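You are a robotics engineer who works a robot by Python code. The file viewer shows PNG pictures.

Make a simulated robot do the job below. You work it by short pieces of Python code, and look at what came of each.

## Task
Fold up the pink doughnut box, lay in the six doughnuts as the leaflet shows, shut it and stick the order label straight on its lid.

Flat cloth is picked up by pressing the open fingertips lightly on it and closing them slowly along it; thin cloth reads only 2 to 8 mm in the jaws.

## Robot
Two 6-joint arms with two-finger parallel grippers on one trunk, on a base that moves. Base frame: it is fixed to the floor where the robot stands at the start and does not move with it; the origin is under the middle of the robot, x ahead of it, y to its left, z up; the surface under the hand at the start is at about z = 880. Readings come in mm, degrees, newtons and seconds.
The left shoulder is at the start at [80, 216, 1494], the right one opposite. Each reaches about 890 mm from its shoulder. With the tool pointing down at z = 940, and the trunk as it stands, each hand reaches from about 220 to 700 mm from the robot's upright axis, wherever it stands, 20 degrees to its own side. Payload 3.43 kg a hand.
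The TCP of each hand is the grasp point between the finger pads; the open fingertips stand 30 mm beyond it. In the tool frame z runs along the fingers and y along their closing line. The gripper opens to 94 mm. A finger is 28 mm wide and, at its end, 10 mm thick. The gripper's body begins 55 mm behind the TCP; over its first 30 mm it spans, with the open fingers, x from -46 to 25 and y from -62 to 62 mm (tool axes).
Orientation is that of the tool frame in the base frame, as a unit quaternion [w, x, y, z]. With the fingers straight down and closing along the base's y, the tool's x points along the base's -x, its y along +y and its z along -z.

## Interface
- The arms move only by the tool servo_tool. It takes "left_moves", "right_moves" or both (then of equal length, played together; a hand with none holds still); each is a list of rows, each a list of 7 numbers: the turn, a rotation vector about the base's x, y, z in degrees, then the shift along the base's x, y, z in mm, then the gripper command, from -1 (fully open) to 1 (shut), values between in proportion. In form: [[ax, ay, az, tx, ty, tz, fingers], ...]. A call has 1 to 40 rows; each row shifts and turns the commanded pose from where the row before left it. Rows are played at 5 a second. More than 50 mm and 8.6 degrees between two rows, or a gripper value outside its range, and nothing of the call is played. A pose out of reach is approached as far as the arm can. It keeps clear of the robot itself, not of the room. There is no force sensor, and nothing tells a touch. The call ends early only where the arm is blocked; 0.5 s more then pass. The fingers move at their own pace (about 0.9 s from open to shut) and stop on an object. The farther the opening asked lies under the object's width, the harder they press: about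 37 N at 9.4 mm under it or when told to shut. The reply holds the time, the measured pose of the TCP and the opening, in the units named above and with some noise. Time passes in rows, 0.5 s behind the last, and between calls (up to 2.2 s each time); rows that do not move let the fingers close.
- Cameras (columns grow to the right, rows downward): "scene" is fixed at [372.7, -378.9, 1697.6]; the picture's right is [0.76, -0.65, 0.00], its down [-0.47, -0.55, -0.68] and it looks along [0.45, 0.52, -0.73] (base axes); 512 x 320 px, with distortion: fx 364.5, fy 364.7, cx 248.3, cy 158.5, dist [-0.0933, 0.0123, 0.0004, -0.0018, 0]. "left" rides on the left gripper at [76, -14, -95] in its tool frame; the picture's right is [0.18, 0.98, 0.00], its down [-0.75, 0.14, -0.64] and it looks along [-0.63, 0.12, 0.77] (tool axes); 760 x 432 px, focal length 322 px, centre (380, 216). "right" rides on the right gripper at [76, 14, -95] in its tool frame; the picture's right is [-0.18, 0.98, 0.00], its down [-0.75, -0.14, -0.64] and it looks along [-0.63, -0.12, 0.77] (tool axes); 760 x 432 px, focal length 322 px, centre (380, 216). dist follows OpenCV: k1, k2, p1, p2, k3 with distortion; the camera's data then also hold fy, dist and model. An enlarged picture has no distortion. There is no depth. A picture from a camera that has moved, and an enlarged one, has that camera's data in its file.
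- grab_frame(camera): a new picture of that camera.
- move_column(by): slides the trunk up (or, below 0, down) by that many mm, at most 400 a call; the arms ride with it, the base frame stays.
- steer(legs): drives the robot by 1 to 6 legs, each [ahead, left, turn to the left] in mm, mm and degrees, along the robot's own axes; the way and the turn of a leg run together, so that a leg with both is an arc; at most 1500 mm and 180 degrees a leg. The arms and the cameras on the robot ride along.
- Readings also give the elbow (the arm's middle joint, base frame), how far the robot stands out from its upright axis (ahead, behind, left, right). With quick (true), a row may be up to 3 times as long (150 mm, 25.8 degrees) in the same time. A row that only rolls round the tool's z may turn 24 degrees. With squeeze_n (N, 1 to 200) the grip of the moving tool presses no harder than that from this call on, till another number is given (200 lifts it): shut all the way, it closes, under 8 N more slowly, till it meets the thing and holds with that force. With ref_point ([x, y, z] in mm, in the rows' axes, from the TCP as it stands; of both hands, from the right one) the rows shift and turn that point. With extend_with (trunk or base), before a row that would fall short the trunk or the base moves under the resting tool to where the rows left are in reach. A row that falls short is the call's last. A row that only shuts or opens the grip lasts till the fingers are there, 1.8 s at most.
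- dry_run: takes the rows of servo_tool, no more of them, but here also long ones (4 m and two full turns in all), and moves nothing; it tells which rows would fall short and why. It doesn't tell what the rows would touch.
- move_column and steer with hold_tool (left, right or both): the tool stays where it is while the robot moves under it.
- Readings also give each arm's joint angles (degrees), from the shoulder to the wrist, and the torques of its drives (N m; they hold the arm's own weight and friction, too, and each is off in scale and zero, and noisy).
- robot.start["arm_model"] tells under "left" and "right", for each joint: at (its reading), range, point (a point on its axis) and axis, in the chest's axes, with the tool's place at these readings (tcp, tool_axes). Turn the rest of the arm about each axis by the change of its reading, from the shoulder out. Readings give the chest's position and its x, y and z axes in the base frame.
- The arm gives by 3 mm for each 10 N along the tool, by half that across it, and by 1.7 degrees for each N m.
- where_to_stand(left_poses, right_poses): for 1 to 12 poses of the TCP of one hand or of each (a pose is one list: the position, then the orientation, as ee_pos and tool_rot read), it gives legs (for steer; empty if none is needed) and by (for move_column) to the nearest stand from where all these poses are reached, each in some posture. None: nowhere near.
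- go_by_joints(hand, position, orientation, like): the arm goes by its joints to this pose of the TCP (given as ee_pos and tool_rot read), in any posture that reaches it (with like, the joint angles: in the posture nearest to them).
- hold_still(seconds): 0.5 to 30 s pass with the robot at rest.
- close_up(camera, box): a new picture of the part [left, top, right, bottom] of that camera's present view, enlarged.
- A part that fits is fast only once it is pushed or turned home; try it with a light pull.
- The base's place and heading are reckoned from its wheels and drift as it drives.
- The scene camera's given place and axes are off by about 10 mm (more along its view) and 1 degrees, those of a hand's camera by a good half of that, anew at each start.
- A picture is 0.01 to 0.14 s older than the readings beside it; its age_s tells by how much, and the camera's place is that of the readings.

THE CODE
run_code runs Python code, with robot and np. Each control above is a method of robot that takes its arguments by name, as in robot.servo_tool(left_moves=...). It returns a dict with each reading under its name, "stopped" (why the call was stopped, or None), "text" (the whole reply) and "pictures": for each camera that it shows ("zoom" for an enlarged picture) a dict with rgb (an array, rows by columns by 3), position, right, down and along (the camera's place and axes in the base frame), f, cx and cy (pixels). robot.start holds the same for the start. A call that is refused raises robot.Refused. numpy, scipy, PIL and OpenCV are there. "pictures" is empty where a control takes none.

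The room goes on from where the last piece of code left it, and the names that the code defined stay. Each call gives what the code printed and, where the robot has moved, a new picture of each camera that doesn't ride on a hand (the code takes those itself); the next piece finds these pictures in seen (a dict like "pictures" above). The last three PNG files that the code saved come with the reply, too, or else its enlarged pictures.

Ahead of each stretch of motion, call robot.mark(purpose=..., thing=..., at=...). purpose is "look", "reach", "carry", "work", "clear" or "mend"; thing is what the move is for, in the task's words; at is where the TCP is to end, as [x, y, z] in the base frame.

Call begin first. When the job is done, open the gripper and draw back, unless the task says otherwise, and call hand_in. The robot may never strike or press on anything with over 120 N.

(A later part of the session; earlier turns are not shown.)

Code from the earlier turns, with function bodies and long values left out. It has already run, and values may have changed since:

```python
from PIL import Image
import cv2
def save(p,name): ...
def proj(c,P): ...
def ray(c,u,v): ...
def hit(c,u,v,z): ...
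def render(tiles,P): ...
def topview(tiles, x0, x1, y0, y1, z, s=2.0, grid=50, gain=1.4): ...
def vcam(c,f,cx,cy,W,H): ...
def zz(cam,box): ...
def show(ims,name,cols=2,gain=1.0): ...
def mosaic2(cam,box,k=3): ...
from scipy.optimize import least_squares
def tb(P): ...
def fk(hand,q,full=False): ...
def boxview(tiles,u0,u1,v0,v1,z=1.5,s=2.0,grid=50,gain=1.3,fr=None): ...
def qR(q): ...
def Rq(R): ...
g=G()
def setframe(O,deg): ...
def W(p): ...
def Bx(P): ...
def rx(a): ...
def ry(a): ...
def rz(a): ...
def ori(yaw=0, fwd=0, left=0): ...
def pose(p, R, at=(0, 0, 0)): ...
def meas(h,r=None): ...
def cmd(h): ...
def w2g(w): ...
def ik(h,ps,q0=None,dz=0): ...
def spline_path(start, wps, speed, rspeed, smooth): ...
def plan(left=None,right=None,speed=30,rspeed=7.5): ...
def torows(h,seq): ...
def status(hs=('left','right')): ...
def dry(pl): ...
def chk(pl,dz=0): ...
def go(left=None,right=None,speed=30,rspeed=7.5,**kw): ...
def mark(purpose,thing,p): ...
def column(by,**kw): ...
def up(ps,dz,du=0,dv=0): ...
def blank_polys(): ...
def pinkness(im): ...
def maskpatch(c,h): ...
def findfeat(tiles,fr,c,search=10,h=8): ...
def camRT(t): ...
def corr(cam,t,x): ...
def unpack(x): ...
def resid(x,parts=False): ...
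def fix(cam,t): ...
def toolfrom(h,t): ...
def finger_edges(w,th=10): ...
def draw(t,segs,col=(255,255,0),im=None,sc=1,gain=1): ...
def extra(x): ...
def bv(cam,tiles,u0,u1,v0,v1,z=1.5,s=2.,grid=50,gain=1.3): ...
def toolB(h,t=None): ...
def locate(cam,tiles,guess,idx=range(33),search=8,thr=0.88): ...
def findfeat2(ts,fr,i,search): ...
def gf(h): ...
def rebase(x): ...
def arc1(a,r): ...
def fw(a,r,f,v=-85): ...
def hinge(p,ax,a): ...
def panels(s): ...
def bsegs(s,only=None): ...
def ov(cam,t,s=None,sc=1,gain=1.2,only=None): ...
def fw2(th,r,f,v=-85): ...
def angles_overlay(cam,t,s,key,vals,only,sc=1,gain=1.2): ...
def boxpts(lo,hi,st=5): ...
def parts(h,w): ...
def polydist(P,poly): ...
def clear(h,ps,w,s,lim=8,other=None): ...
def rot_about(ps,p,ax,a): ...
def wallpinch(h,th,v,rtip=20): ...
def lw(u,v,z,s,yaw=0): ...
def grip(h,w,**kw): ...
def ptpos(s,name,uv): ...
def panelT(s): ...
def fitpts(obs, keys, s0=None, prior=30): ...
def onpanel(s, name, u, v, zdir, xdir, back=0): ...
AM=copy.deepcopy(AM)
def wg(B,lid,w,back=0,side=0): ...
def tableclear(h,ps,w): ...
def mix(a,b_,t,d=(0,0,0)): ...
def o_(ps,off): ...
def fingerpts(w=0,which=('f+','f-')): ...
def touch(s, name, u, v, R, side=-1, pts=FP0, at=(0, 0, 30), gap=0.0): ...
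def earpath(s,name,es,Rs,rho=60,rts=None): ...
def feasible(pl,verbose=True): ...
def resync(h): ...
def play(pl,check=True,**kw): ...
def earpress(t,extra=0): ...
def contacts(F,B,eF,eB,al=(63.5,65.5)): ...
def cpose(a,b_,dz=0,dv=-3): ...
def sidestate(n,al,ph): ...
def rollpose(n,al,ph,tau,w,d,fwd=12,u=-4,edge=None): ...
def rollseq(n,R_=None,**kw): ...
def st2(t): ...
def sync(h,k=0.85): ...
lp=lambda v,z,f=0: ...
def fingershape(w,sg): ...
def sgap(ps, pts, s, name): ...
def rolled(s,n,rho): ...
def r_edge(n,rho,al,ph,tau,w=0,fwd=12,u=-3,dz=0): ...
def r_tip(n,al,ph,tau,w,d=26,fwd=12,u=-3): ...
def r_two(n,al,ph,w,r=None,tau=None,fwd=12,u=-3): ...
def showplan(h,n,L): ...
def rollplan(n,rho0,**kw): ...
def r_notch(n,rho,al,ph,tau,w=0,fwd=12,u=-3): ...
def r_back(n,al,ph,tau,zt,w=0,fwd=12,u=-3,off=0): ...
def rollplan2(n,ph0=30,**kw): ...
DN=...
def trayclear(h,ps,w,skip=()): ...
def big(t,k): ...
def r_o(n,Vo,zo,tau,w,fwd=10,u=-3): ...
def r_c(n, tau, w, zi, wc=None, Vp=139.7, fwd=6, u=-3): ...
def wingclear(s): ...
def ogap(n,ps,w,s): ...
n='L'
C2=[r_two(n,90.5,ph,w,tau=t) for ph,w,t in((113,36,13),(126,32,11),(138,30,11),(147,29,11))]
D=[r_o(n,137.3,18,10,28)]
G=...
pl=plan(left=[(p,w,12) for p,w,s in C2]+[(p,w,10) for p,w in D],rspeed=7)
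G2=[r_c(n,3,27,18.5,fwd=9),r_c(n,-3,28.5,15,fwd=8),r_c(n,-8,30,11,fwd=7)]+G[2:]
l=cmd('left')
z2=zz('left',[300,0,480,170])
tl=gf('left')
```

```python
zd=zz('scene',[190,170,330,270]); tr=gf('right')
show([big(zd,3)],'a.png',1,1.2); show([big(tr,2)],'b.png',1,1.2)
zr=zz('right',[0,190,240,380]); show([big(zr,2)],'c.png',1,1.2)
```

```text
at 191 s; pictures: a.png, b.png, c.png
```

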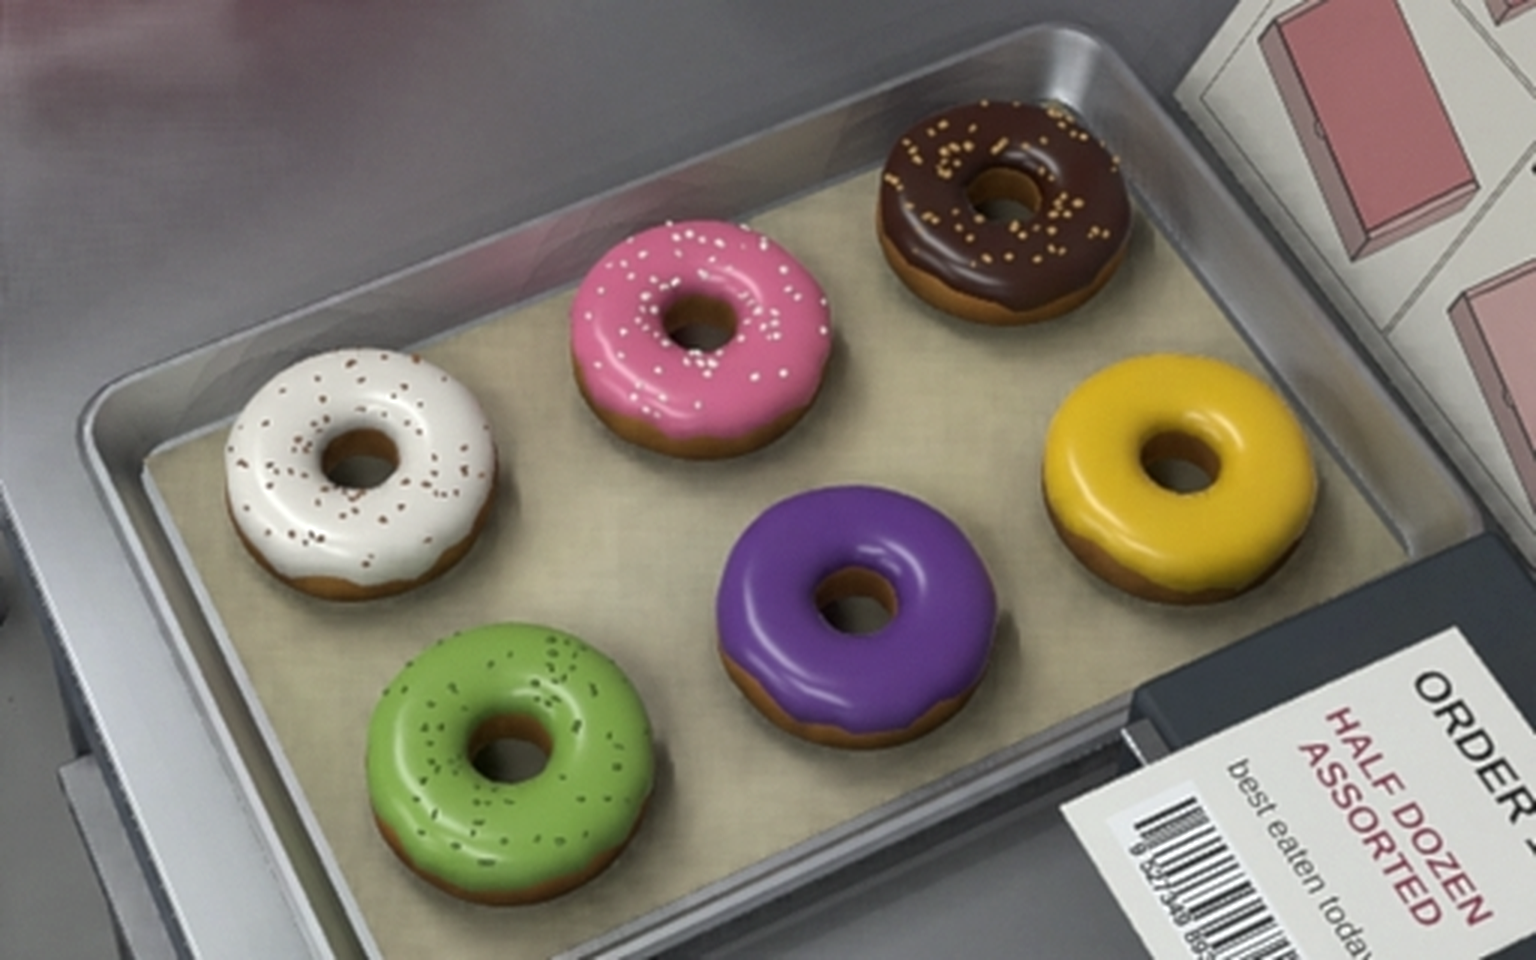

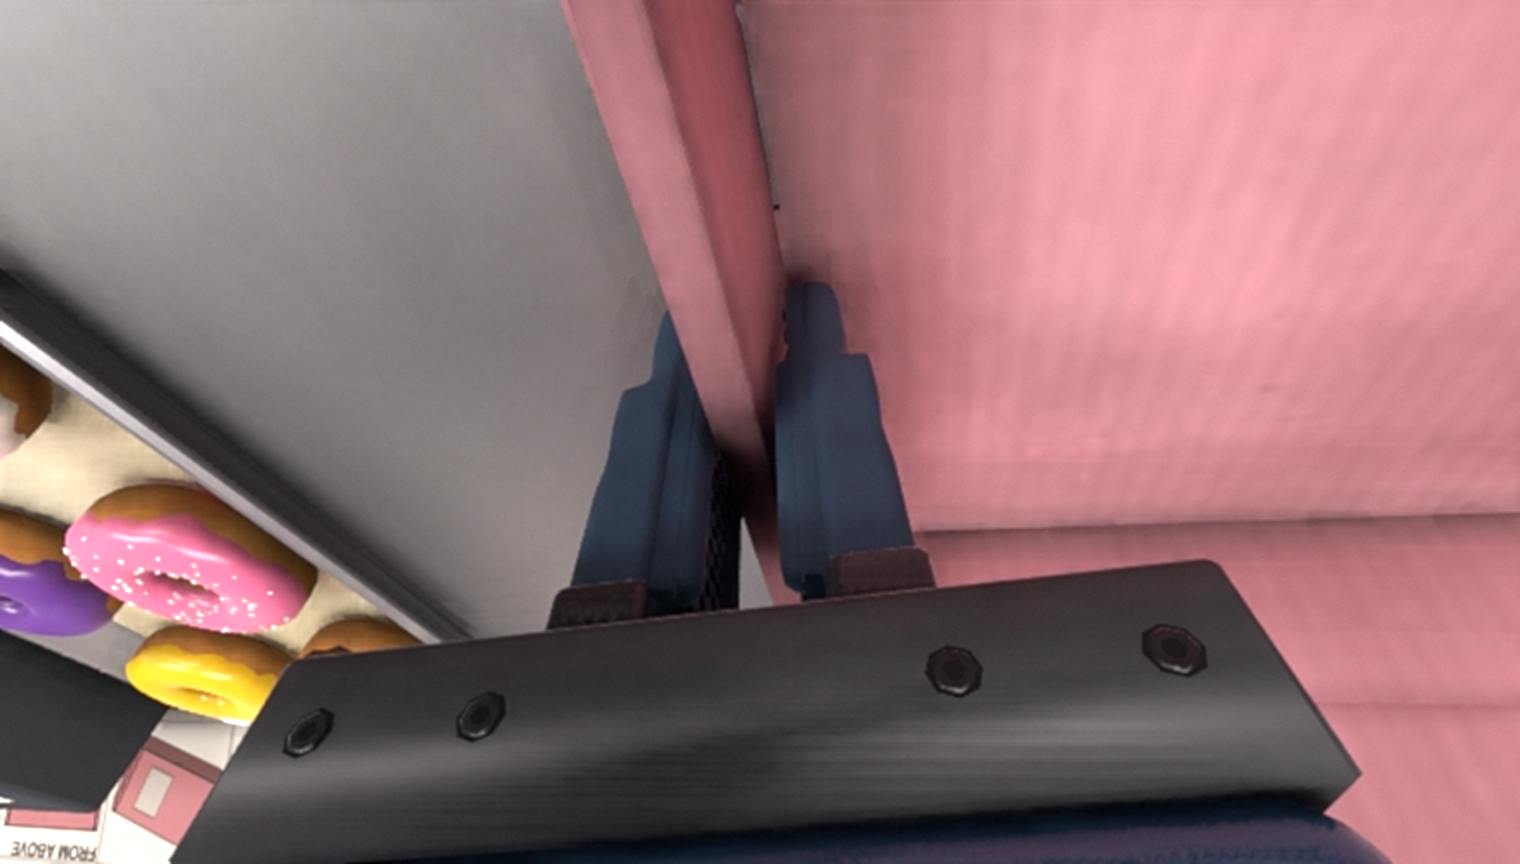

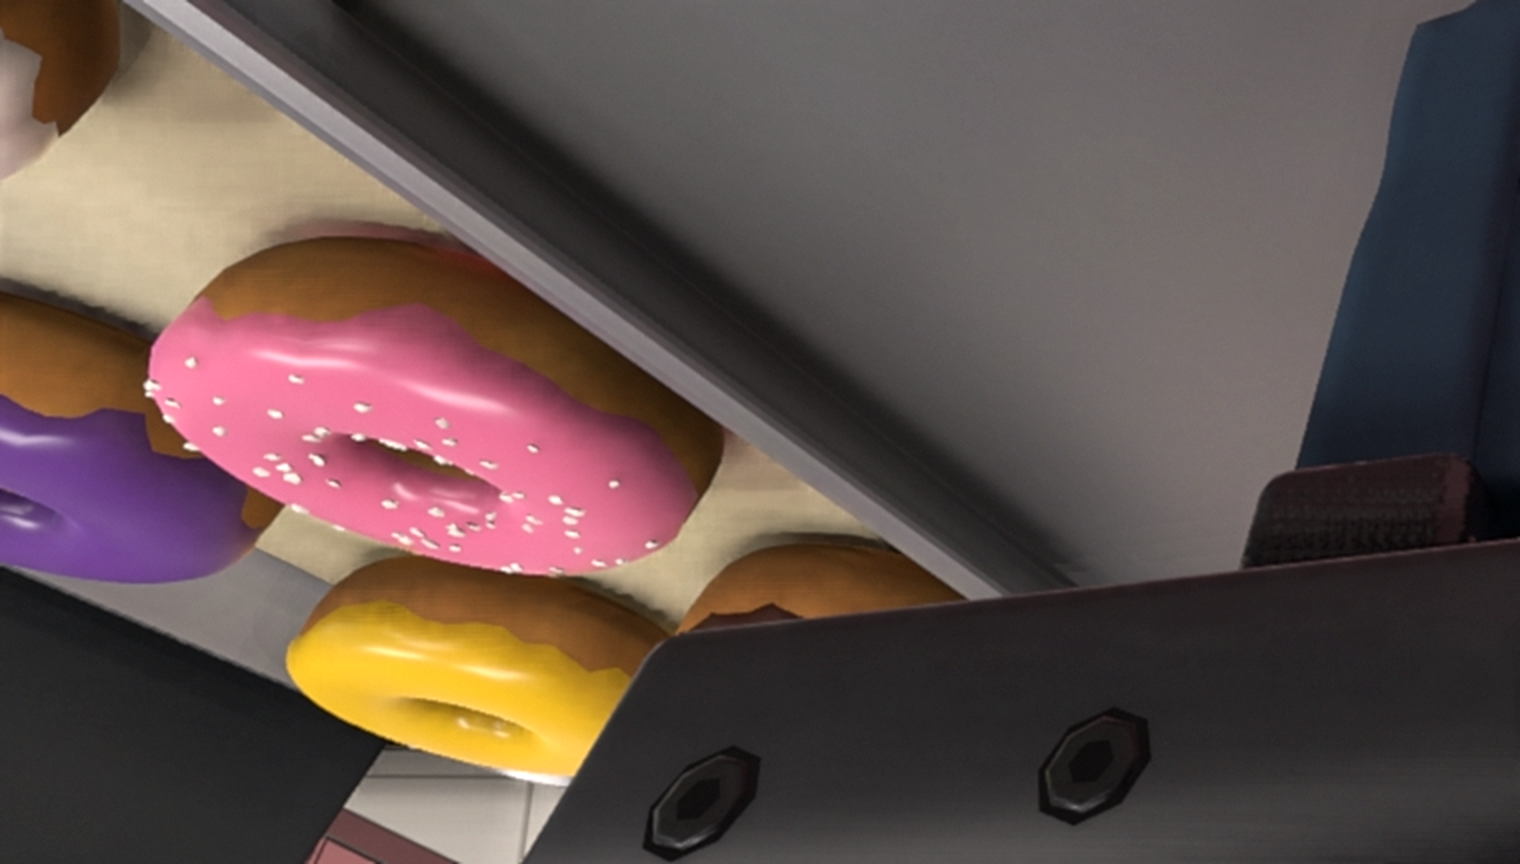

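```python
def TBx(P): return (np.asarray(P)-g.TO)@g.TB
def torusres(t,px,c,R,a,b,zc):
    d=ray(t,px[0],px[1]) if ray.__code__.co_argcount==3 else ray(t,px)
    o=TBx(t['position']); d=np.asarray(d)@g.TB; d/=np.linalg.norm(d)
    l0=(np.array([c[0],c[1],zc])-o)@d; L=l0+np.linspace(-50,50,401); Q=o+L[:,None]*d
    r=np.hypot(Q[:,0]-c[0],Q[:,1]-c[1]); return ((np.hypot((r-R)/a,(Q[:,2]-zc)/b)-1)*a).min()
SIL={'white':[(225,480),(497,465),(362,349),(355,601),(262,385),(455,385),(265,565),(455,555)],
'pink':[(570,335),(832,330),(705,221),(700,459),(608,255),(795,255),(608,422),(793,420)],
'chocolate':[(878,215),(1131,210),(1003,102),(1005,325),(912,137),(1095,135),(915,292),(1095,290)],
'green':[(366,770),(655,765),(512,622),(510,905),(405,668),(612,660),(408,865),(613,862)],
'purple':[(716,612),(997,610),(855,485),(858,749),(755,527),(955,523),(757,708),(958,707)],
'yellow':[(1042,478),(1318,480),(1178,353),(1185,604),(1080,390),(1275,388),(1085,567),(1280,567)]}
HOLE={'white':[(322,458),(399,458)],'pink':[(662,322),(737,322)],'purple':[(817,600),(897,600)],'green':[(468,748),(552,748)],'yellow':[(1142,462),(1221,462)]}
PR=[(149,365),(330,237),(722,445),(560,575),(230,268),(690,515),(270,503),(420,556),(640,555)]
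fs=fix('scene',zd); fr=fix('right',zr); names=list(SIL)
def f(x):
    R,a,b,zc=x[:4]; e=[]
    for i,k in enumerate(names):
        c=x[4+2*i:6+2*i]
        e+=[torusres(fs,np.array(p)/3,c,R,a,b,zc) for p in SIL[k]+HOLE.get(k,[])]
        if k=='pink': e+=[torusres(fr,np.array(p)/2,c,R,a,b,zc) for p in PR]
    return np.array(e)
x0=np.r_[24,14,15,18,np.ravel([DN[k] for k in names])]
r=least_squares(f,x0,loss='soft_l1'); print(r.x[:4].round(1),np.abs(r.fun).mean().round(2))
for i,k in enumerate(names): print(k,r.x[4+2*i:6+2*i].round(1))
show([zd],'a.png',1)
```

```text
[37.4  0.  33.9  7.4] 0.01
white [ -54.7 -331.3]
pink [  50.9 -329.7]
chocolate [ 159.4 -316.6]
green [ -55.8 -437.5]
purple [  43.3 -436.3]
yellow [ 149.1 -430.5]
at 191 s; pictures: a.png
```

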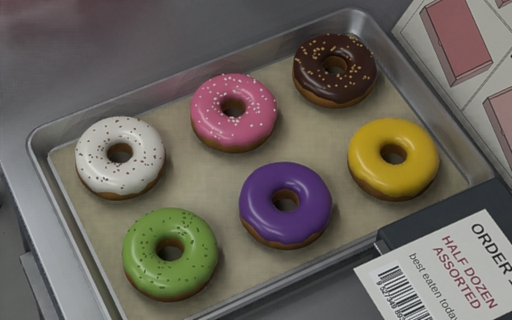

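```python
def torusres(t,px,c,R,a,b,zc):
    d=ray(t,px[0],px[1]); o=TBx(t['position']); d=d@g.TB
    l0=(np.array([c[0],c[1],zc])-o)@d; L=l0+np.linspace(-50,50,401); Q=o+L[:,None]*d
    r=np.hypot(Q[:,0]-c[0],Q[:,1]-c[1]); return ((np.hypot((r-R)/a,(Q[:,2]-zc)/b)-1)*14).min()
r=least_squares(f,x0,loss='soft_l1',bounds=(np.r_[15,8,8,5,[-600]*12],np.r_[35,20,22,30,[600]*12])); print(r.x[:4].round(1),np.abs(r.fun).mean().round(2))
for i,k in enumerate(names): print(k,r.x[4+2*i:6+2*i].round(1))
print(r.fun.round(1))
show([zd],'a.png',1)
```

```text
[25.2 12.6 14.6 14.3] 0.67
white [ -54.4 -328.2]
pink [  50.6 -328.1]
chocolate [ 153.6 -325.3]
green [ -53.1 -428.7]
purple [  49.1 -428.6]
yellow [ 151.4 -428. ]
[-0.9  0.6 -0.1  1.   0.6 -0.8 -0.4 -0.6 -0.3  0.2 -1.3  1.   0.7 -0.  -0.4  1.5 -1.2 -0.7 -1.  -2.1  1.2  0.9 -0.2 -1.   0.8 -1.5 -0.2 -0.9 -1.3 -0.4 -0.4
 -0.2 -0.1 -1.2  0.5  0.5 -1.5 -0.4 -0.2  0.8  0.6  0.3  0.5  0.   0.3  0.1  0.8  0.2 -0.3  0.2  0.2 -0.7  0.3  0.4 -1.   0.5 -0.4  0.9 -0.2  0.2  0.5 -0.5
  1.1  1.5 -0.9  0.9 -1.9]
at 191 s; pictures: a.png
```

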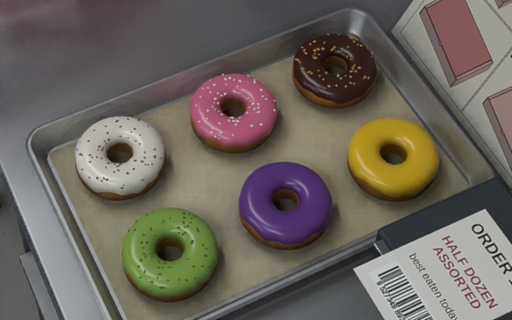

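```python
DN={k:tuple(r.x[4+2*i:6+2*i]+[-0.5,-1.0]) for i,k in enumerate(names)}
za=zz('scene',[335,150,385,205]); zb=zz('scene',[362,180,425,240]); zc=zz('scene',[395,222,450,275])
show([za,zb,zc],'a.png',2,1.3)
SLOT={'chocolate':(39.5,-78.5),'white':(39.5,0),'purple':(39.5,78.5),'green':(-39.5,-78.5),'pink':(-39.5,0),'yellow':(-39.5,78.5)}
ORDER=['chocolate','white','purple','green','pink','yellow']
def T2B(c,z=0): return Bx(g.TO+g.TB@[c[0],c[1],z])
def fpts(w): return np.r_[fingershape(w,1),fingershape(w,-1)]
def dclear(P,cs,zc=16.5):
    return min([np.min((np.hypot((np.hypot(P[:,0]-c[0],P[:,1]-c[1])-25.2)/12.8,(P[:,2]-zc)/14.6)-1)*12.8) for c in cs]+[99])
def boxclear(P,s=None):
    pn=panels(s or g.s); d={k:polydist(P,v).min() for k,v in pn.items() if not k.startswith(('slot','base','e'))}; k=min(d,key=d.get); return k,round(d[k],1)
def dpose(c,R,z=17,dtip=8.5): return pose([c[0],c[1],z],R,(0,0,30-dtip))
print(np.array(AM['right']['range']).round())
for i,k in enumerate(ORDER):
    for yaw,fwd,lf in ((45,7,0),(-45,7,0),(45,3,0),(-45,3,0)):
        R=ori(yaw,fwd,lf); ps=dpose(SLOT[k],R); P=fpts(81)@R.T+ps[0]
        Bd=np.vstack([v for kk,v in parts('right',81).items() if kk[0]!='f'])@R.T+ps[0]
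        pk=dpose(T2B(DN[k]),R); qs=[ik('right',x) for x in(ps,up(ps,62),pk,up(pk,62))]
        print(k,yaw,fwd,'fing',boxclear(P),round(dclear(P,[SLOT[j] for j in ORDER[:i]]),1),'zmin %.1f'%P[:,2].min(),'body',boxclear(Bd),'pitch',[round(q[5]) for q,e in qs],'roll',[round(q[6]) for q,e in qs],'err',[round(e,1) for q,e in qs])
```

```text
[[-107.  107.]
 [ -66.  124.]
 [   0.    0.]
 [  16.  147.]
 [-164.  164.]
 [-115.  115.]
 [-172.  172.]]
chocolate 45 7 fing ('iR', np.float64(2.4)) 99 zmin 3.4 body ('lid', np.float64(9.9)) pitch [-95, -105, -83, -94] roll [-19, -19, -51, -51] err [np.float64(0.0), np.float64(0.0), np.float64(0.0), np.float64(0.0)]
chocolate -45 7 fing ('iR', np.float64(2.4)) 99 zmin 3.4 body ('lid', np.float64(9.9)) pitch [-95, -105, -83, -94] roll [71, 71, 39, 39] err [np.float64(0.0), np.float64(0.0), np.float64(0.0), np.float64(0.0)]
chocolate 45 3 fing ('iR', np.float64(2.4)) 99 zmin 6.3 body ('lid', np.float64(4.0)) pitch [-97, -108, -84, -96] roll [-19, -19, -51, -51] err [np.float64(0.0), np.float64(0.0), np.float64(0.0), np.float64(0.0)]
chocolate -45 3 fing ('iR', np.float64(2.4)) 99 zmin 6.3 body ('lid', np.float64(4.0)) pitch [-97, -108, -84, -96] roll [71, 70, 39, 39] err [np.float64(0.0), np.float64(0.0), np.float64(0.0), np.float64(0.0)]
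white 45 7 fing ('B', np.float64(4.3)) 4.4 zmin 3.4 body ('lid', np.float64(9.9)) pitch [-91, -102, -101, -112] roll [-11, -12, -57, -56] err [np.float64(0.0), np.float64(0.0), np.float64(0.0), np.float64(0.0)]
white -45 7 fing ('B', np.float64(4.3)) 4.3 zmin 3.4 body ('lid', np.float64(9.9)) pitch [-91, -102, -101, -112] roll [79, 78, 33, 34] err [np.float64(0.0), np.float64(0.0), np.float64(0.0), np.float64(0.0)]
white 45 3 fing ('B', np.float64(4.2)) 4.3 zmin 6.3 body ('lid', np.float64(4.0)) pitch [-93, -104, -104, -115] roll [-12, -12, -56, -56] err [np.float64(0.0), np.float64(0.0), np.float64(0.0), np.float64(1.0)]
white -45 3 fing ('B', np.float64(4.2)) 4.3 zmin 6.3 body ('lid', np.float64(4.0)) pitch [-93, -104, -104, -115] roll [78, 78, 34, 34] err [np.float64(0.0), np.float64(0.0), np.float64(0.0), np.float64(1.0)]
purple 45 7 fing ('iL', np.float64(2.4)) 4.4 zmin 3.4 body ('lid', np.float64(9.9)) pitch [-84, -96, -93, -103] roll [-4, -5, -65, -64] err [np.float64(0.0), np.float64(0.0), np.float64(0.0), np.float64(0.0)]
purple -45 7 fing ('iL', np.float64(2.4)) 4.3 zmin 3.4 body ('lid', np.float64(9.9)) pitch [-84, -96, -93, -103] roll [86, 85, 25, 26] err [np.float64(0.0), np.float64(0.0), np.float64(0.0), np.float64(0.0)]
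purple 45 3 fing ('iL', np.float64(2.4)) 4.3 zmin 6.3 body ('lid', np.float64(4.0)) pitch [-85, -97, -96, -106] roll [-5, -5, -64, -64] err [np.float64(0.0), np.float64(0.0), np.float64(0.0), np.float64(0.0)]
purple -45 3 fing ('iL', np.float64(2.4)) 4.3 zmin 6.3 body ('lid', np.float64(4.0)) pitch [-85, -97, -96, -106] roll [85, 85, 26, 26] err [np.float64(0.0), np.float64(0.0), np.float64(0.0), np.float64(0.0)]
green 45 7 fing ('F', np.float64(1.0)) 4.4 zmin 3.4 body ('F', np.float64(32.3)) pitch [-100, -110, -100, -110] roll [-14, -15, -70, -69] err [np.float64(0.0), np.float64(0.0), np.float64(0.0), np.float64(0.0)]
green -45 7 fing ('F', np.float64(1.0)) 4.4 zmin 3.4 body ('F', np.float64(32.3)) pitch [-100, -110, -100, -110] roll [76, 75, 20, 21] err [np.float64(0.0), np.float64(0.0), np.float64(0.0), np.float64(0.0)]
green 45 3 fing ('iR', np.float64(2.4)) 4.6 zmin 6.3 body ('F', np.float64(35.8)) pitch [-103, -113, -103, -113] roll [-15, -15, -69, -69] err [np.float64(0.0), np.float64(0.0), np.float64(0.0), np.float64(0.0)]
green -45 3 fing ('iR', np.float64(2.4)) 4.6 zmin 6.3 body ('iR', np.float64(35.7)) pitch [-103, -113, -103, -113] roll [75, 75, 20, 21] err [np.float64(0.0), np.float64(0.0), np.float64(0.0), np.float64(0.0)]
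pink 45 7 fing ('F', np.float64(1.0)) 4.4 zmin 3.4 body ('F', np.float64(32.3)) pitch [-98, -108, -95, -106] roll [-6, -7, -53, -53] err [np.float64(0.0), np.float64(0.0), np.float64(0.0), np.float64(0.0)]
pink -45 7 fing ('F', np.float64(1.0)) 4.3 zmin 3.4 body ('F', np.float64(32.3)) pitch [-98, -108, -95, -106] roll [84, 83, 37, 37] err [np.float64(0.0), np.float64(0.0), np.float64(0.0), np.float64(0.0)]
pink 45 3 fing ('F', np.float64(2.8)) 4.3 zmin 6.3 body ('F', np.float64(35.8)) pitch [-100, -110, -98, -109] roll [-7, -7, -53, -53] err [np.float64(0.0), np.float64(0.0), np.float64(0.0), np.float64(0.0)]
pink -45 3 fing ('F', np.float64(2.8)) 4.3 zmin 6.3 body ('F', np.float64(35.8)) pitch [-100, -110, -98, -109] roll [83, 83, 37, 37] err [np.float64(0.0), np.float64(0.0), np.float64(0.0), np.float64(0.0)]
yellow 45 7 fing ('F', np.float64(1.0)) 4.4 zmin 3.4 body ('F', np.float64(32.3)) pitch [-93, -104, -78, -90] roll [1, 0, -61, -61] err [np.float64(0.0), np.float64(0.0), np.float64(0.0), np.float64(0.0)]
yellow -45 7 fing ('F', np.float64(1.0)) 4.3 zmin 3.4 body ('F', np.float64(32.3)) pitch [-93, -104, -78, -90] roll [91, 90, 29, 29] err [np.float64(0.0), np.float64(0.0), np.float64(0.0), np.float64(0.0)]
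yellow 45 3 fing ('iL', np.float64(2.4)) 4.3 zmin 6.3 body ('iL', np.float64(35.7)) pitch [-95, -105, -76, -91] roll [0, 0, -61, -61] err [np.float64(0.0), np.float64(0.0), np.float64(0.0), np.float64(0.0)]
yellow -45 3 fing ('iL', np.float64(2.4)) 4.3 zmin 6.3 body ('F', np.float64(35.8)) pitch [-95, -105, -76, -91] roll [90, 90, 29, 29] err [np.float64(0.0), np.float64(0.0), np.float64(0.0), np.float64(0.0)]
at 191 s; pictures: a.png
```

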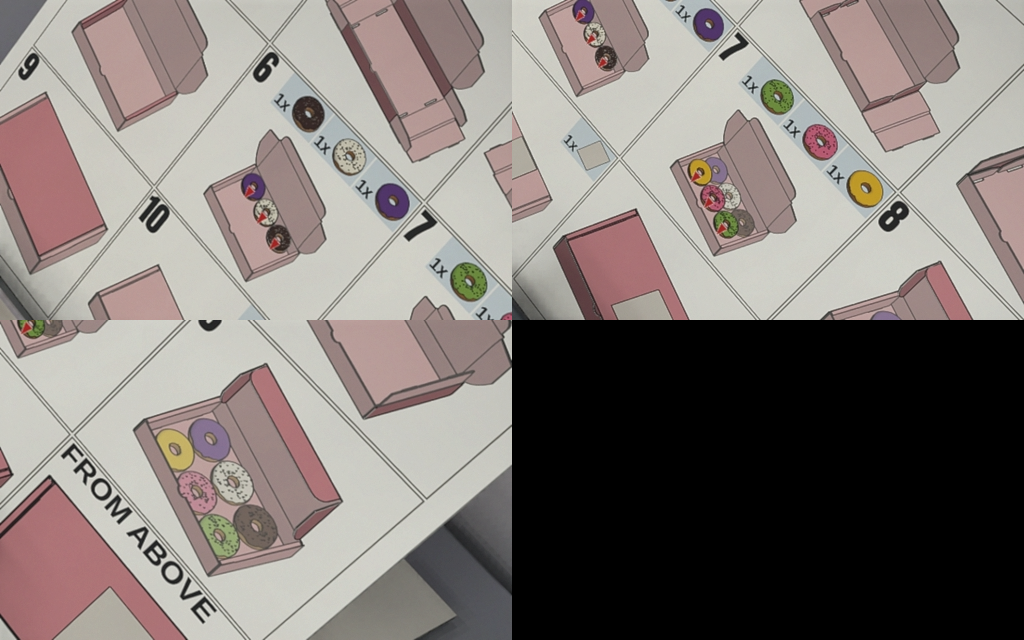

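```python
fs=fix('scene',zd)
def H(t,px,z,sc=3):
    d=ray(t,px[0]/sc,px[1]/sc); o=t['position']; Z=g.TO[2]+z; return TBx(o+d*(Z-o[2])/d[2])[:2].round(1)
print('paper left',[H(fs,p,2) for p in((147,461),(430,343),(560,290),(860,178))])
print('paper far',[H(fs,p,2) for p in((1135,185),(1405,550))],'paper front',[H(fs,p,2) for p in((147,461),(260,720),(378,955))])
print('rim left',[H(fs,p,22) for p in((130,375),(540,205),(1020,25))],'rim far',[H(fs,p,22) for p in((1130,68),(1485,515))],'rim front',[H(fs,p,22) for p in((80,440),(290,950))],'rim right',[H(fs,p,22) for p in((600,950),(1120,728))])
zt=zz('scene',[180,165,345,290]); show([big(zt,3)],'a.png',1,1.4)
```

```text
paper left [array([-104.6, -291.3]), array([ -16.2, -287.8]), array([  26. , -286.5]), array([ 126.1, -287. ])]
paper far [array([ 200.3, -325.3]), array([ 200.3, -469.3])] paper front [array([-104.6, -291.3]), array([-105.7, -382.3]), array([-103.1, -457.8])]
rim left [array([-102. , -275.7]), array([  27.6, -269.5]), array([ 190.9, -268.5])] rim far [array([ 212.5, -298.2]), array([ 216.1, -478.8])] rim front [array([-121.9, -290.6]), array([-125.2, -457. ])] rim right [array([ -56.1, -490. ]), array([  92. , -492.2])]
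at 191 s; pictures: a.png
```

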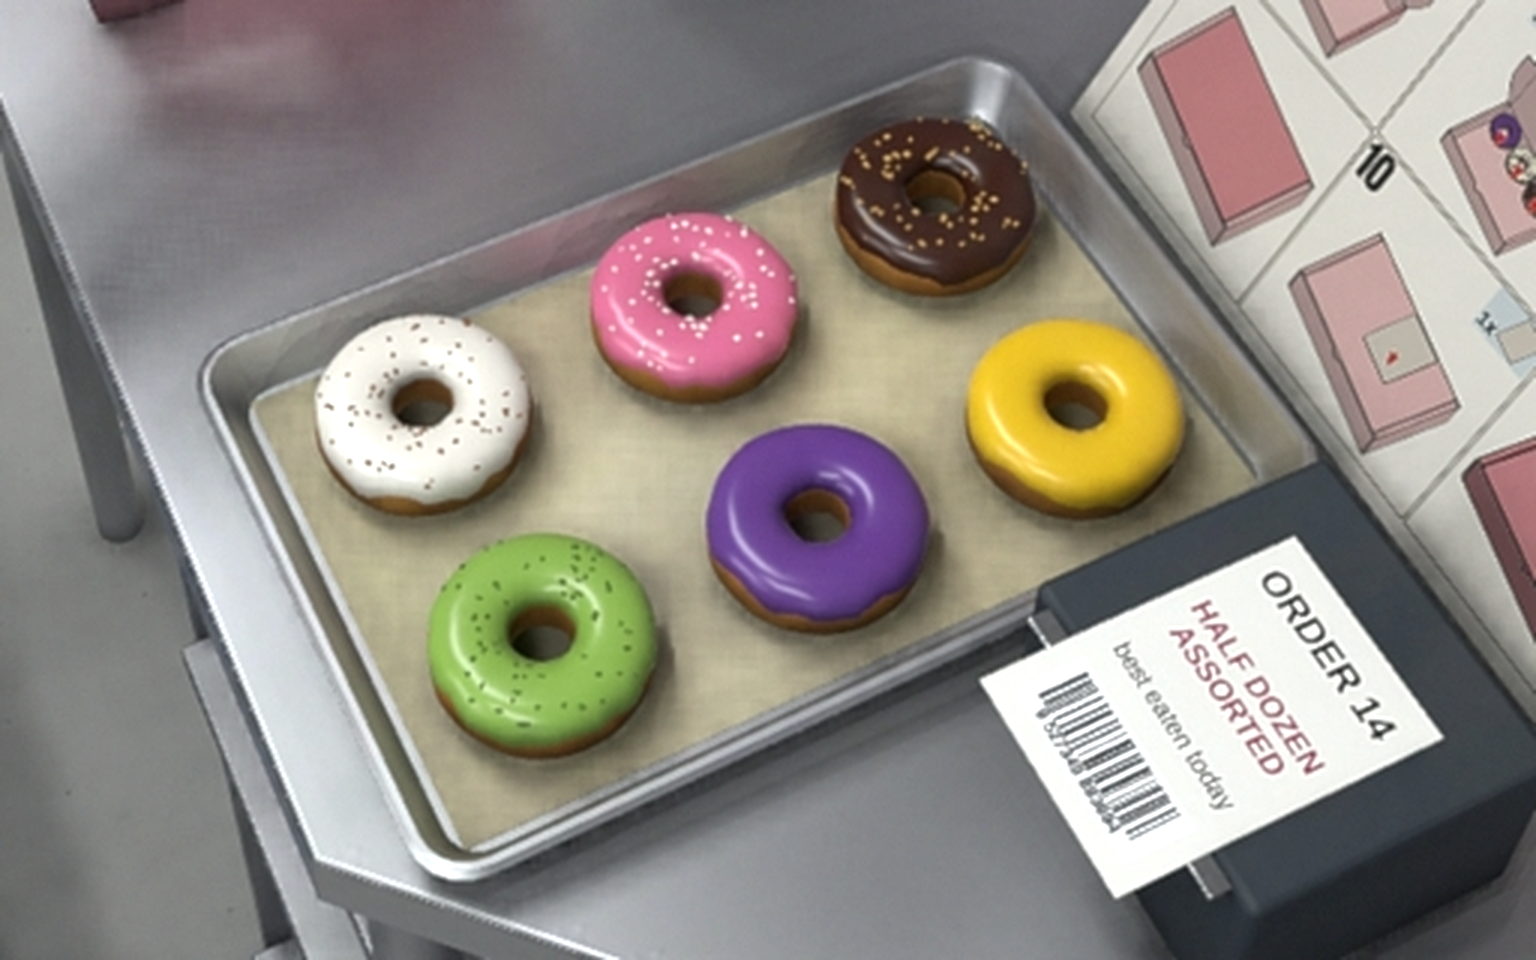

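```python
from scipy.ndimage import map_coordinates, gaussian_filter
DR,DA,DB=25.2,12.8,14.6
def dsil(t,c,n=72):
    # outline points (work frame) of a level doughnut at c=(u,v,zc), outer outline only
    o=Bx(t['position']); out=[]
    for ph in np.linspace(0,2*np.pi,n,endpoint=False):
        er=np.array([np.cos(ph),np.sin(ph),0]); th=0.
        for _ in range(4):
            p=np.asarray(c,float)+er*(DR+DA*np.cos(th))+[0,0,DB*np.sin(th)]; d=o-p
            th=np.arctan2(-(d@er)/DA,d[2]/DB)
        out.append(np.asarray(c,float)+er*(DR+DA*np.cos(th))+[0,0,DB*np.sin(th)])
    return np.array(out)
def projs(t,P): return np.array([proj(t,W(p)) for p in P])
def dfit(cam,t,c,search=7,free=(0,1),skip=None):
    t=fix(cam,t); im=gaussian_filter(np.asarray(t['rgb'],float),(0.7,0.7,0)); c=np.array(c,float); Hh,Ww=im.shape[:2]
    mm=((W(c)-t['position'])@t['along'])/t['f']
    def score(cc):
        Q=projs(t,dsil(t,cc,48)); T=np.roll(Q,-1,0)-np.roll(Q,1,0); N=np.c_[T[:,1],-T[:,0]]; N/=np.linalg.norm(N,axis=1)[:,None]; return Q,N
    for it,sr in enumerate((search,3,2)):
        Q,N=score(c); ok=(Q[:,0]>3)&(Q[:,0]<Ww-3)&(Q[:,1]>3)&(Q[:,1]<Hh-3)
        ds=np.arange(-sr,sr+.01,0.2)/mm; X=Q[:,None,:]+ds[None,:,None]*N[:,None,:]
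        V=np.stack([map_coordinates(im[...,k],[X[...,1]-.5,X[...,0]-.5],order=1,mode='nearest') for k in range(3)],-1)
        Vn=np.log(V+12); Ch=Vn-Vn.mean(-1,keepdims=True)*0.65
        Gd=np.linalg.norm(np.gradient(Ch,axis=1),axis=-1); off=ds[Gd.argmax(1)]; Tg=Q+off[:,None]*N
        # leave out points on the gripper (dark or blue on either side)
        for e in (0,-1):
            col=V[:,e]; ok&=~((col.max(1)<45)|((col[:,2]>col[:,0]*1.35)&(col[:,1]>col[:,0]*1.1)))
        if skip: ok&=~np.array([skip(q) for q in Q])
        def f(x):
            cc=c.copy(); cc[list(free)]=x; return (((projs(t,dsil(t,cc,48))-Tg)*N).sum(1)*mm)[ok]
        r=least_squares(f,c[list(free)],loss='cauchy',f_scale=0.6); c[list(free)]=r.x
    return c,int(ok.sum()),round(float(np.median(np.abs(r.fun))),2)
def ddraw(cam,t,cs,sc=2,gain=1.2,extra=()):
    t=fix(cam,t); im=np.clip(np.array(Image.fromarray(t['rgb']).resize((t['rgb'].shape[1]*sc,t['rgb'].shape[0]*sc),Image.LANCZOS))*gain,0,255).astype(np.uint8).copy()
    for c in cs:
        if (W(c)-t['position'])@t['along']<30: continue
        for q in projs(t,dsil(t,c,90))*sc: cv2.circle(im,(int(round(q[0])),int(round(q[1]))),1,(0,255,255),-1)
    return im
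DB0={}
for k in ORDER:
    c,nn,md=dfit('scene',zd,np.r_[T2B(DN[k])[:2],15],4); DB0[k]=c; print(k,c.round(1),nn,md,(c[:2]-T2B(DN[k])[:2]).round(1))
show([ddraw('scene',zd,DB0.values(),3)],'a.png',1)
# lid poses
def wingpose(n,s,gam=50,dep=19):
    sv=1 if n=='L' else -1; T=panelT(s)['w'+n]; ga=np.radians(gam)
    zd_=np.array([-np.sin(ga),-sv*np.cos(ga),0]); xd=np.array([-np.cos(ga),sv*np.sin(ga),0])
    p=np.array([295.5,sv*169,0])+dep*zd_
    return onpanel(s,'w'+n,p[0],p[1],zd_,xd)
def tuckpose(s,gam=45,l=343,v=-103):
    ga=np.radians(gam); return onpanel(s,'tuck',l,v,[-np.sin(ga),np.cos(ga),0],[-np.cos(ga),-np.sin(ga),0])
for n_,h in(('L','left'),('R','right')):
    q=None
    for wa,ld in((g.s['w'+n_],0),(50,0),(70,3),(92,8),(92,25),(90,40),(89,52)):
        s={**g.s,'w'+n_:wa,'lid':ld,'tuck':52}; ps=wingpose(n_,s); q,e=ik(h,ps,q); print(n_,wa,ld,ps[0].round(),q.round(),round(e,1),[c for c in clear(h,ps,3,s,20) if 'w'+n_ not in c])
for gam in(45,25,0):
    q=None
    for tk,ld in((0,0),(30,7),(60,14),(90,20),(112,22)):
        s={**g.s,'tuck':tk,'lid':ld}; ps=tuckpose(s,gam); q,e=ik('right',ps,q); print('tuck',gam,tk,ps[0].round(),q.round(),round(e,1),[c for c in clear('right',ps,3,s,12) if 'tuck' not in c])
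```

```text
chocolate [ 174.7 -355.8   15. ] 37 0.42 [-0.4  0.7]
white [ -31.9 -371.    15. ] 48 0.7 [0.5 1.2]
purple [  76.9 -465.7   15. ] 42 0.26 [-0.3  0.4]
green [ -24.6 -472.    15. ] 47 0.23 [0.3 0.5]
pink [  73.3 -364.8   15. ] 48 0.41 [0.8 0.9]
yellow [ 178.4 -459.2   15. ] 41 0.25 [-0.9 -0. ]
L 37 0 [ 75. 166. 218.] [  12.   27.    0.   97.   38. -108.  -51.] 0.0 ['f+~lid 19', 'f-~lid 20']
L 50 0 [ 67. 158. 218.] [  10.   22.    0.  105.   31. -103.  -39.] 0.0 ['f+~lid 20', 'f-~lid 20']
L 70 3 [ 50. 142. 217.] [  3.  14.   0. 117.  17. -95. -21.] 0.0 ['f+~lid 20', 'f-~lid 20']
L 92 8 [ 33. 123. 212.] [ -7.   6.   0. 123.  -3. -86.   4.] 0.0 ['f+~lid 20', 'f-~lid 19']
L 92 25 [-11. 123. 188.] [ -8. -12.   0. 128.  -5. -56.   6.] 0.0 ['f+~lid 20', 'f-~lid 19']
L 90 40 [-42. 125. 156.] [ -7. -23.   0. 122.  -6. -24.   6.] 0.0 ['f+~lid 20', 'f-~lid 20']
L 89 52 [-60. 126. 126.] [ -6. -26.   0. 111.  24.   3. -25.] 0.0 ['f+~lid 20', 'f-~lid 20']
R 1.4 0 [ 105. -176.  215.] [   6.   34.    0.   83.   44. -113.  -69.] 0.0 ['f+~lid 19', 'f-~lid 19']
R 50 0 [  67. -158.  218.] [ -3.  16.   0. 114.  21. -99. -22.] 0.0 ['f+~lid 20', 'f-~lid 20']
R 70 3 [  50. -142.  217.] [-13.  11.   0. 121.   2. -93.  -2.] 0.0 ['f+~lid 20', 'f-~lid 20']
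R 92 8 [  33. -123.  212.] [-25.   8.   0. 121. -21. -90.  24.] 0.0 ['f+~lid 19', 'f-~lid 20']
R 92 25 [ -11. -123.  188.] [-33.  -7.   0. 124. -36. -68.  38.] 0.0 ['f+~lid 19', 'f-~lid 20']
R 90 40 [ -42. -125.  156.] [-39. -17.   0. 118. -61. -50.  62.] 0.0 ['f+~lid 20', 'f-~lid 20']
R 89 52 [ -60. -126.  126.] [-43. -20.   0. 107. -89. -47.  91.] 0.0 ['f+~lid 20', 'f-~lid 20']
tuck 45 0 [ 111. -124.  275.] [   2.   38.    0.   84.   50. -113.  -60.] 0.0 []
tuck 45 30 [  60. -124.  268.] [  1.  17.   0. 115.  43. -95. -81.] 0.0 []
tuck 45 60 [  20. -124.  243.] [  -1.   -5.    0.  123.   49.  -59. -119.] 0.0 []
tuck 45 90 [   1. -124.  210.] [  -2.  -12.    0.  115.   80.  -38. -172.] 44.7 []
tuck 45 112 [   5. -124.  191.] [ -11.  -12.    0.  119.   68.  -27. -172.] 151.5 ['f+~lid 9']
tuck 25 0 [ 110. -130.  267.] [   7.   33.    0.   80.   68. -103.  -65.] 0.0 ['f+~lid 12', 'f-~lid 12']
tuck 25 30 [  65. -130.  261.] [  7.  17.   0. 102.  66. -91. -93.] 0.0 ['f+~lid 12', 'f-~lid 12']
tuck 25 60 [  28. -130.  240.] [   8.    4.    0.  109.   74.  -75. -135.] 0.0 ['f-~lid 12']
tuck 25 90 [  10. -130.  212.] [   7.   -2.    0.  108.   85.  -68. -172.] 45.5 []
tuck 25 112 [  11. -130.  196.] [   5.   -2.    0.  117.   77.  -66. -172.] 149.7 ['f+~lid 7', 'f+~wR 11', 'f-~lid 12']
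tuck 0 0 [ 109. -133.  254.] [  9.  29.   0.  69.  91. -95. -77.] 0.0 ['f+~lid 9', 'f-~lid 9']
tuck 0 30 [  72. -133.  250.] [   9.   23.    0.   79.   91.  -95. -111.] 0.0 ['f+~lid 9', 'f-~lid 9']
tuck 0 60 [  40. -133.  235.] [  10.   17.    0.   85.   91.  -95. -148.] 0.0 ['f+~lid 9', 'f-~lid 9']
tuck 0 90 [  22. -133.  215.] [  10.   12.    0.   95.   88.  -95. -172.] 48.5 ['f+~lid 9', 'f+~wR 9', 'f-~lid 9', 'f-~wR 12']
tuck 0 112 [  21. -133.  204.] [   9.   11.    0.  109.   82.  -95. -172.] 139.9 ['f+~lid 2', 'f+~wR 1', 'f-~lid 9', 'f-~wR 10']
at 191 s; pictures: a.png
```

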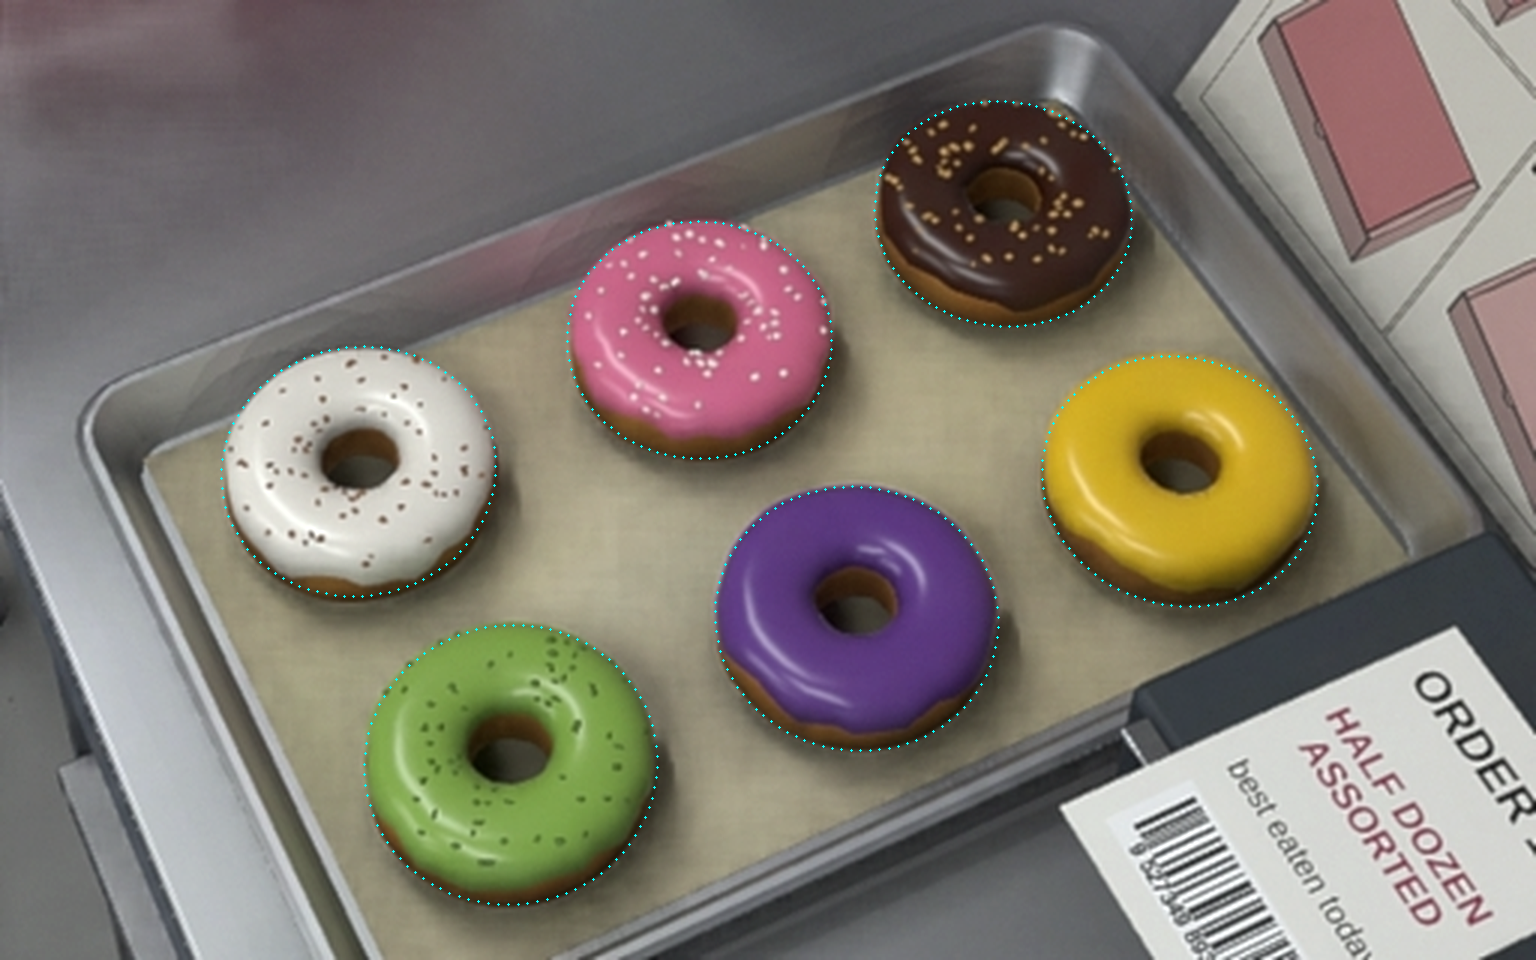

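```python
FW={'chocolate':5,'white':5,'purple':5,'green':4,'pink':3,'yellow':3}
YP={'chocolate':56.6,'white':60,'purple':54,'green':56,'pink':60,'yellow':52}
def Rplace(k): return ori(45,FW[k],0)
def Rpick(k): return rz(YP[k]-45)@Rplace(k)
DT=6.5
def pickpose(k,c=None): c=DB0[k] if c is None else c; return dpose(c,Rpick(k),16.5,DT)
l=cmd('left'); c=cmd('right')
wl=wingpose('L',g.s); park=up(wl,8,-32,44)
wayL=[((l[0]+l[1]@[0,0,-30]+[0,0,2],l[1]),27),(pose([-6,140,76],ori(-8,12,-6),(0,0,30)),26),(park,22)]
k='chocolate'; pre=up(pickpose(k),42)
wayR=[(up(c,5),26,10),((c[0]+c[1]@[0,0,-34]+[0,0,5],c[1]),27),(pose([0,-142,78],ori(8,11,-2),(0,0,30)),32),(up(pre,26,-40,50),80),(pre,85)]
pl=plan(left=wayL,right=wayR,speed=36,rspeed=8); feasible(pl)
for h in pl:
    for ps,w in pl[h]: print(h,(ps[0]+ps[1]@[0,0,30]).round(),round(w), clear(h,ps,w,g.s,8))
ps=dpose(SLOT['purple'],Rplace('purple')); print([clear('right',up(ps,z),81,g.s,0,other=('left',park,22)) for z in(0,60)])
show([zd],'a.png',1)
```

```text
left 12 rows; ik err 0.0 margin 2 min [  -9   10    0   98   -9 -113  -53] max [  18   26    0  109   40 -105    1]
right 12 rows; ik err 0.0 margin 6 min [ -22   12    0   58  -10 -109  -63] max [ 11  39   0 105   2 -92  24]
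left [ -6. 134.  40.] 27 ['f-~iL 8']
left [ -6. 135.  54.] 27 ['f-~tL 6', 'f-~iL 6']
left [ -6. 138.  66.] 26 []
left [ -5. 141.  78.] 26 []
left [  3. 148.  93.] 25 []
left [ 11. 155. 109.] 25 []
left [ 19. 161. 124.] 24 []
left [ 27. 168. 140.] 24 []
left [ 34. 174. 155.] 23 []
left [ 42. 181. 171.] 23 []
left [ 49. 188. 186.] 22 []
left [ 56. 194. 202.] 22 []
right [  -5. -136.   18.] 26 ['f+~iR 5', 'f-~sR 7', 'f-~tR 7']
right [  -8. -132.   50.] 27 []
right [  -2. -139.   70.] 31 []
right [  12. -157.   78.] 36 []
right [  33. -182.   78.] 44 []
right [  54. -207.   78.] 51 []
right [  75. -232.   78.] 58 []
right [  95. -257.   78.] 66 []
right [ 116. -282.   78.] 73 []
right [ 136. -307.   77.] 80 []
right [ 156. -331.   65.] 83 []
right [ 175. -356.   52.] 85 []
[['f+~tL -0', 'f+~iL -0', 'hands 46'], ['hands 45']]
at 191 s; pictures: a.png
```

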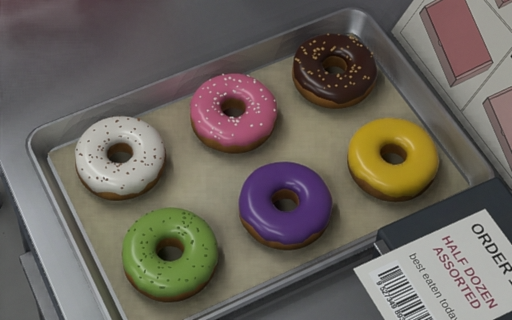

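```python
park=up(wl,0,-32,44); wayL[-1]=(park,22)
mark('clear','pink doughnut box',up(c,40)[0])
play({'right':[(up(c,3),9),(up(c,3),26)]})
c=cmd('right'); wayR=[((c[0]+c[1]@[0,0,-34],c[1]),27)]+wayR[2:]
pl=plan(left=wayL,right=wayR,speed=36,rspeed=8)
mark('reach','chocolate doughnut',pickpose(k)[0])
play(pl); status(); print(sync('right'))
tr=gf('right'); cc,nn,md=dfit('right',tr,DB0[k]); print(cc-DB0[k],nn,md)
show([ddraw('right',tr,[cc]+[DB0[j] for j in ORDER[1:]])],'a.png',1)
tl=gf('left'); show([ov('left',tl,g.s,sc=2)],'b.png',1)
```

```text
left tcp [ 48.5 209.6 216.3] err [ 2.1 -0.2 -1.6] rot err [ 0.3 -0.3  0.5] w 22.3 q [18, 25, 0, 100, 40, -112, -54]
right tcp [ 173.9 -355.8   83.3] err [1.2 0.4 1.3] rot err [-0.2 -0.  -0.2] w 85.3 q [11, 39, 0, 58, 1, -92, -63]
[ 1.2 -0.1  0.5]
[0.99 0.05 0.  ] 48 0.8
at 196 s; pictures: scene, a.png, b.png
```

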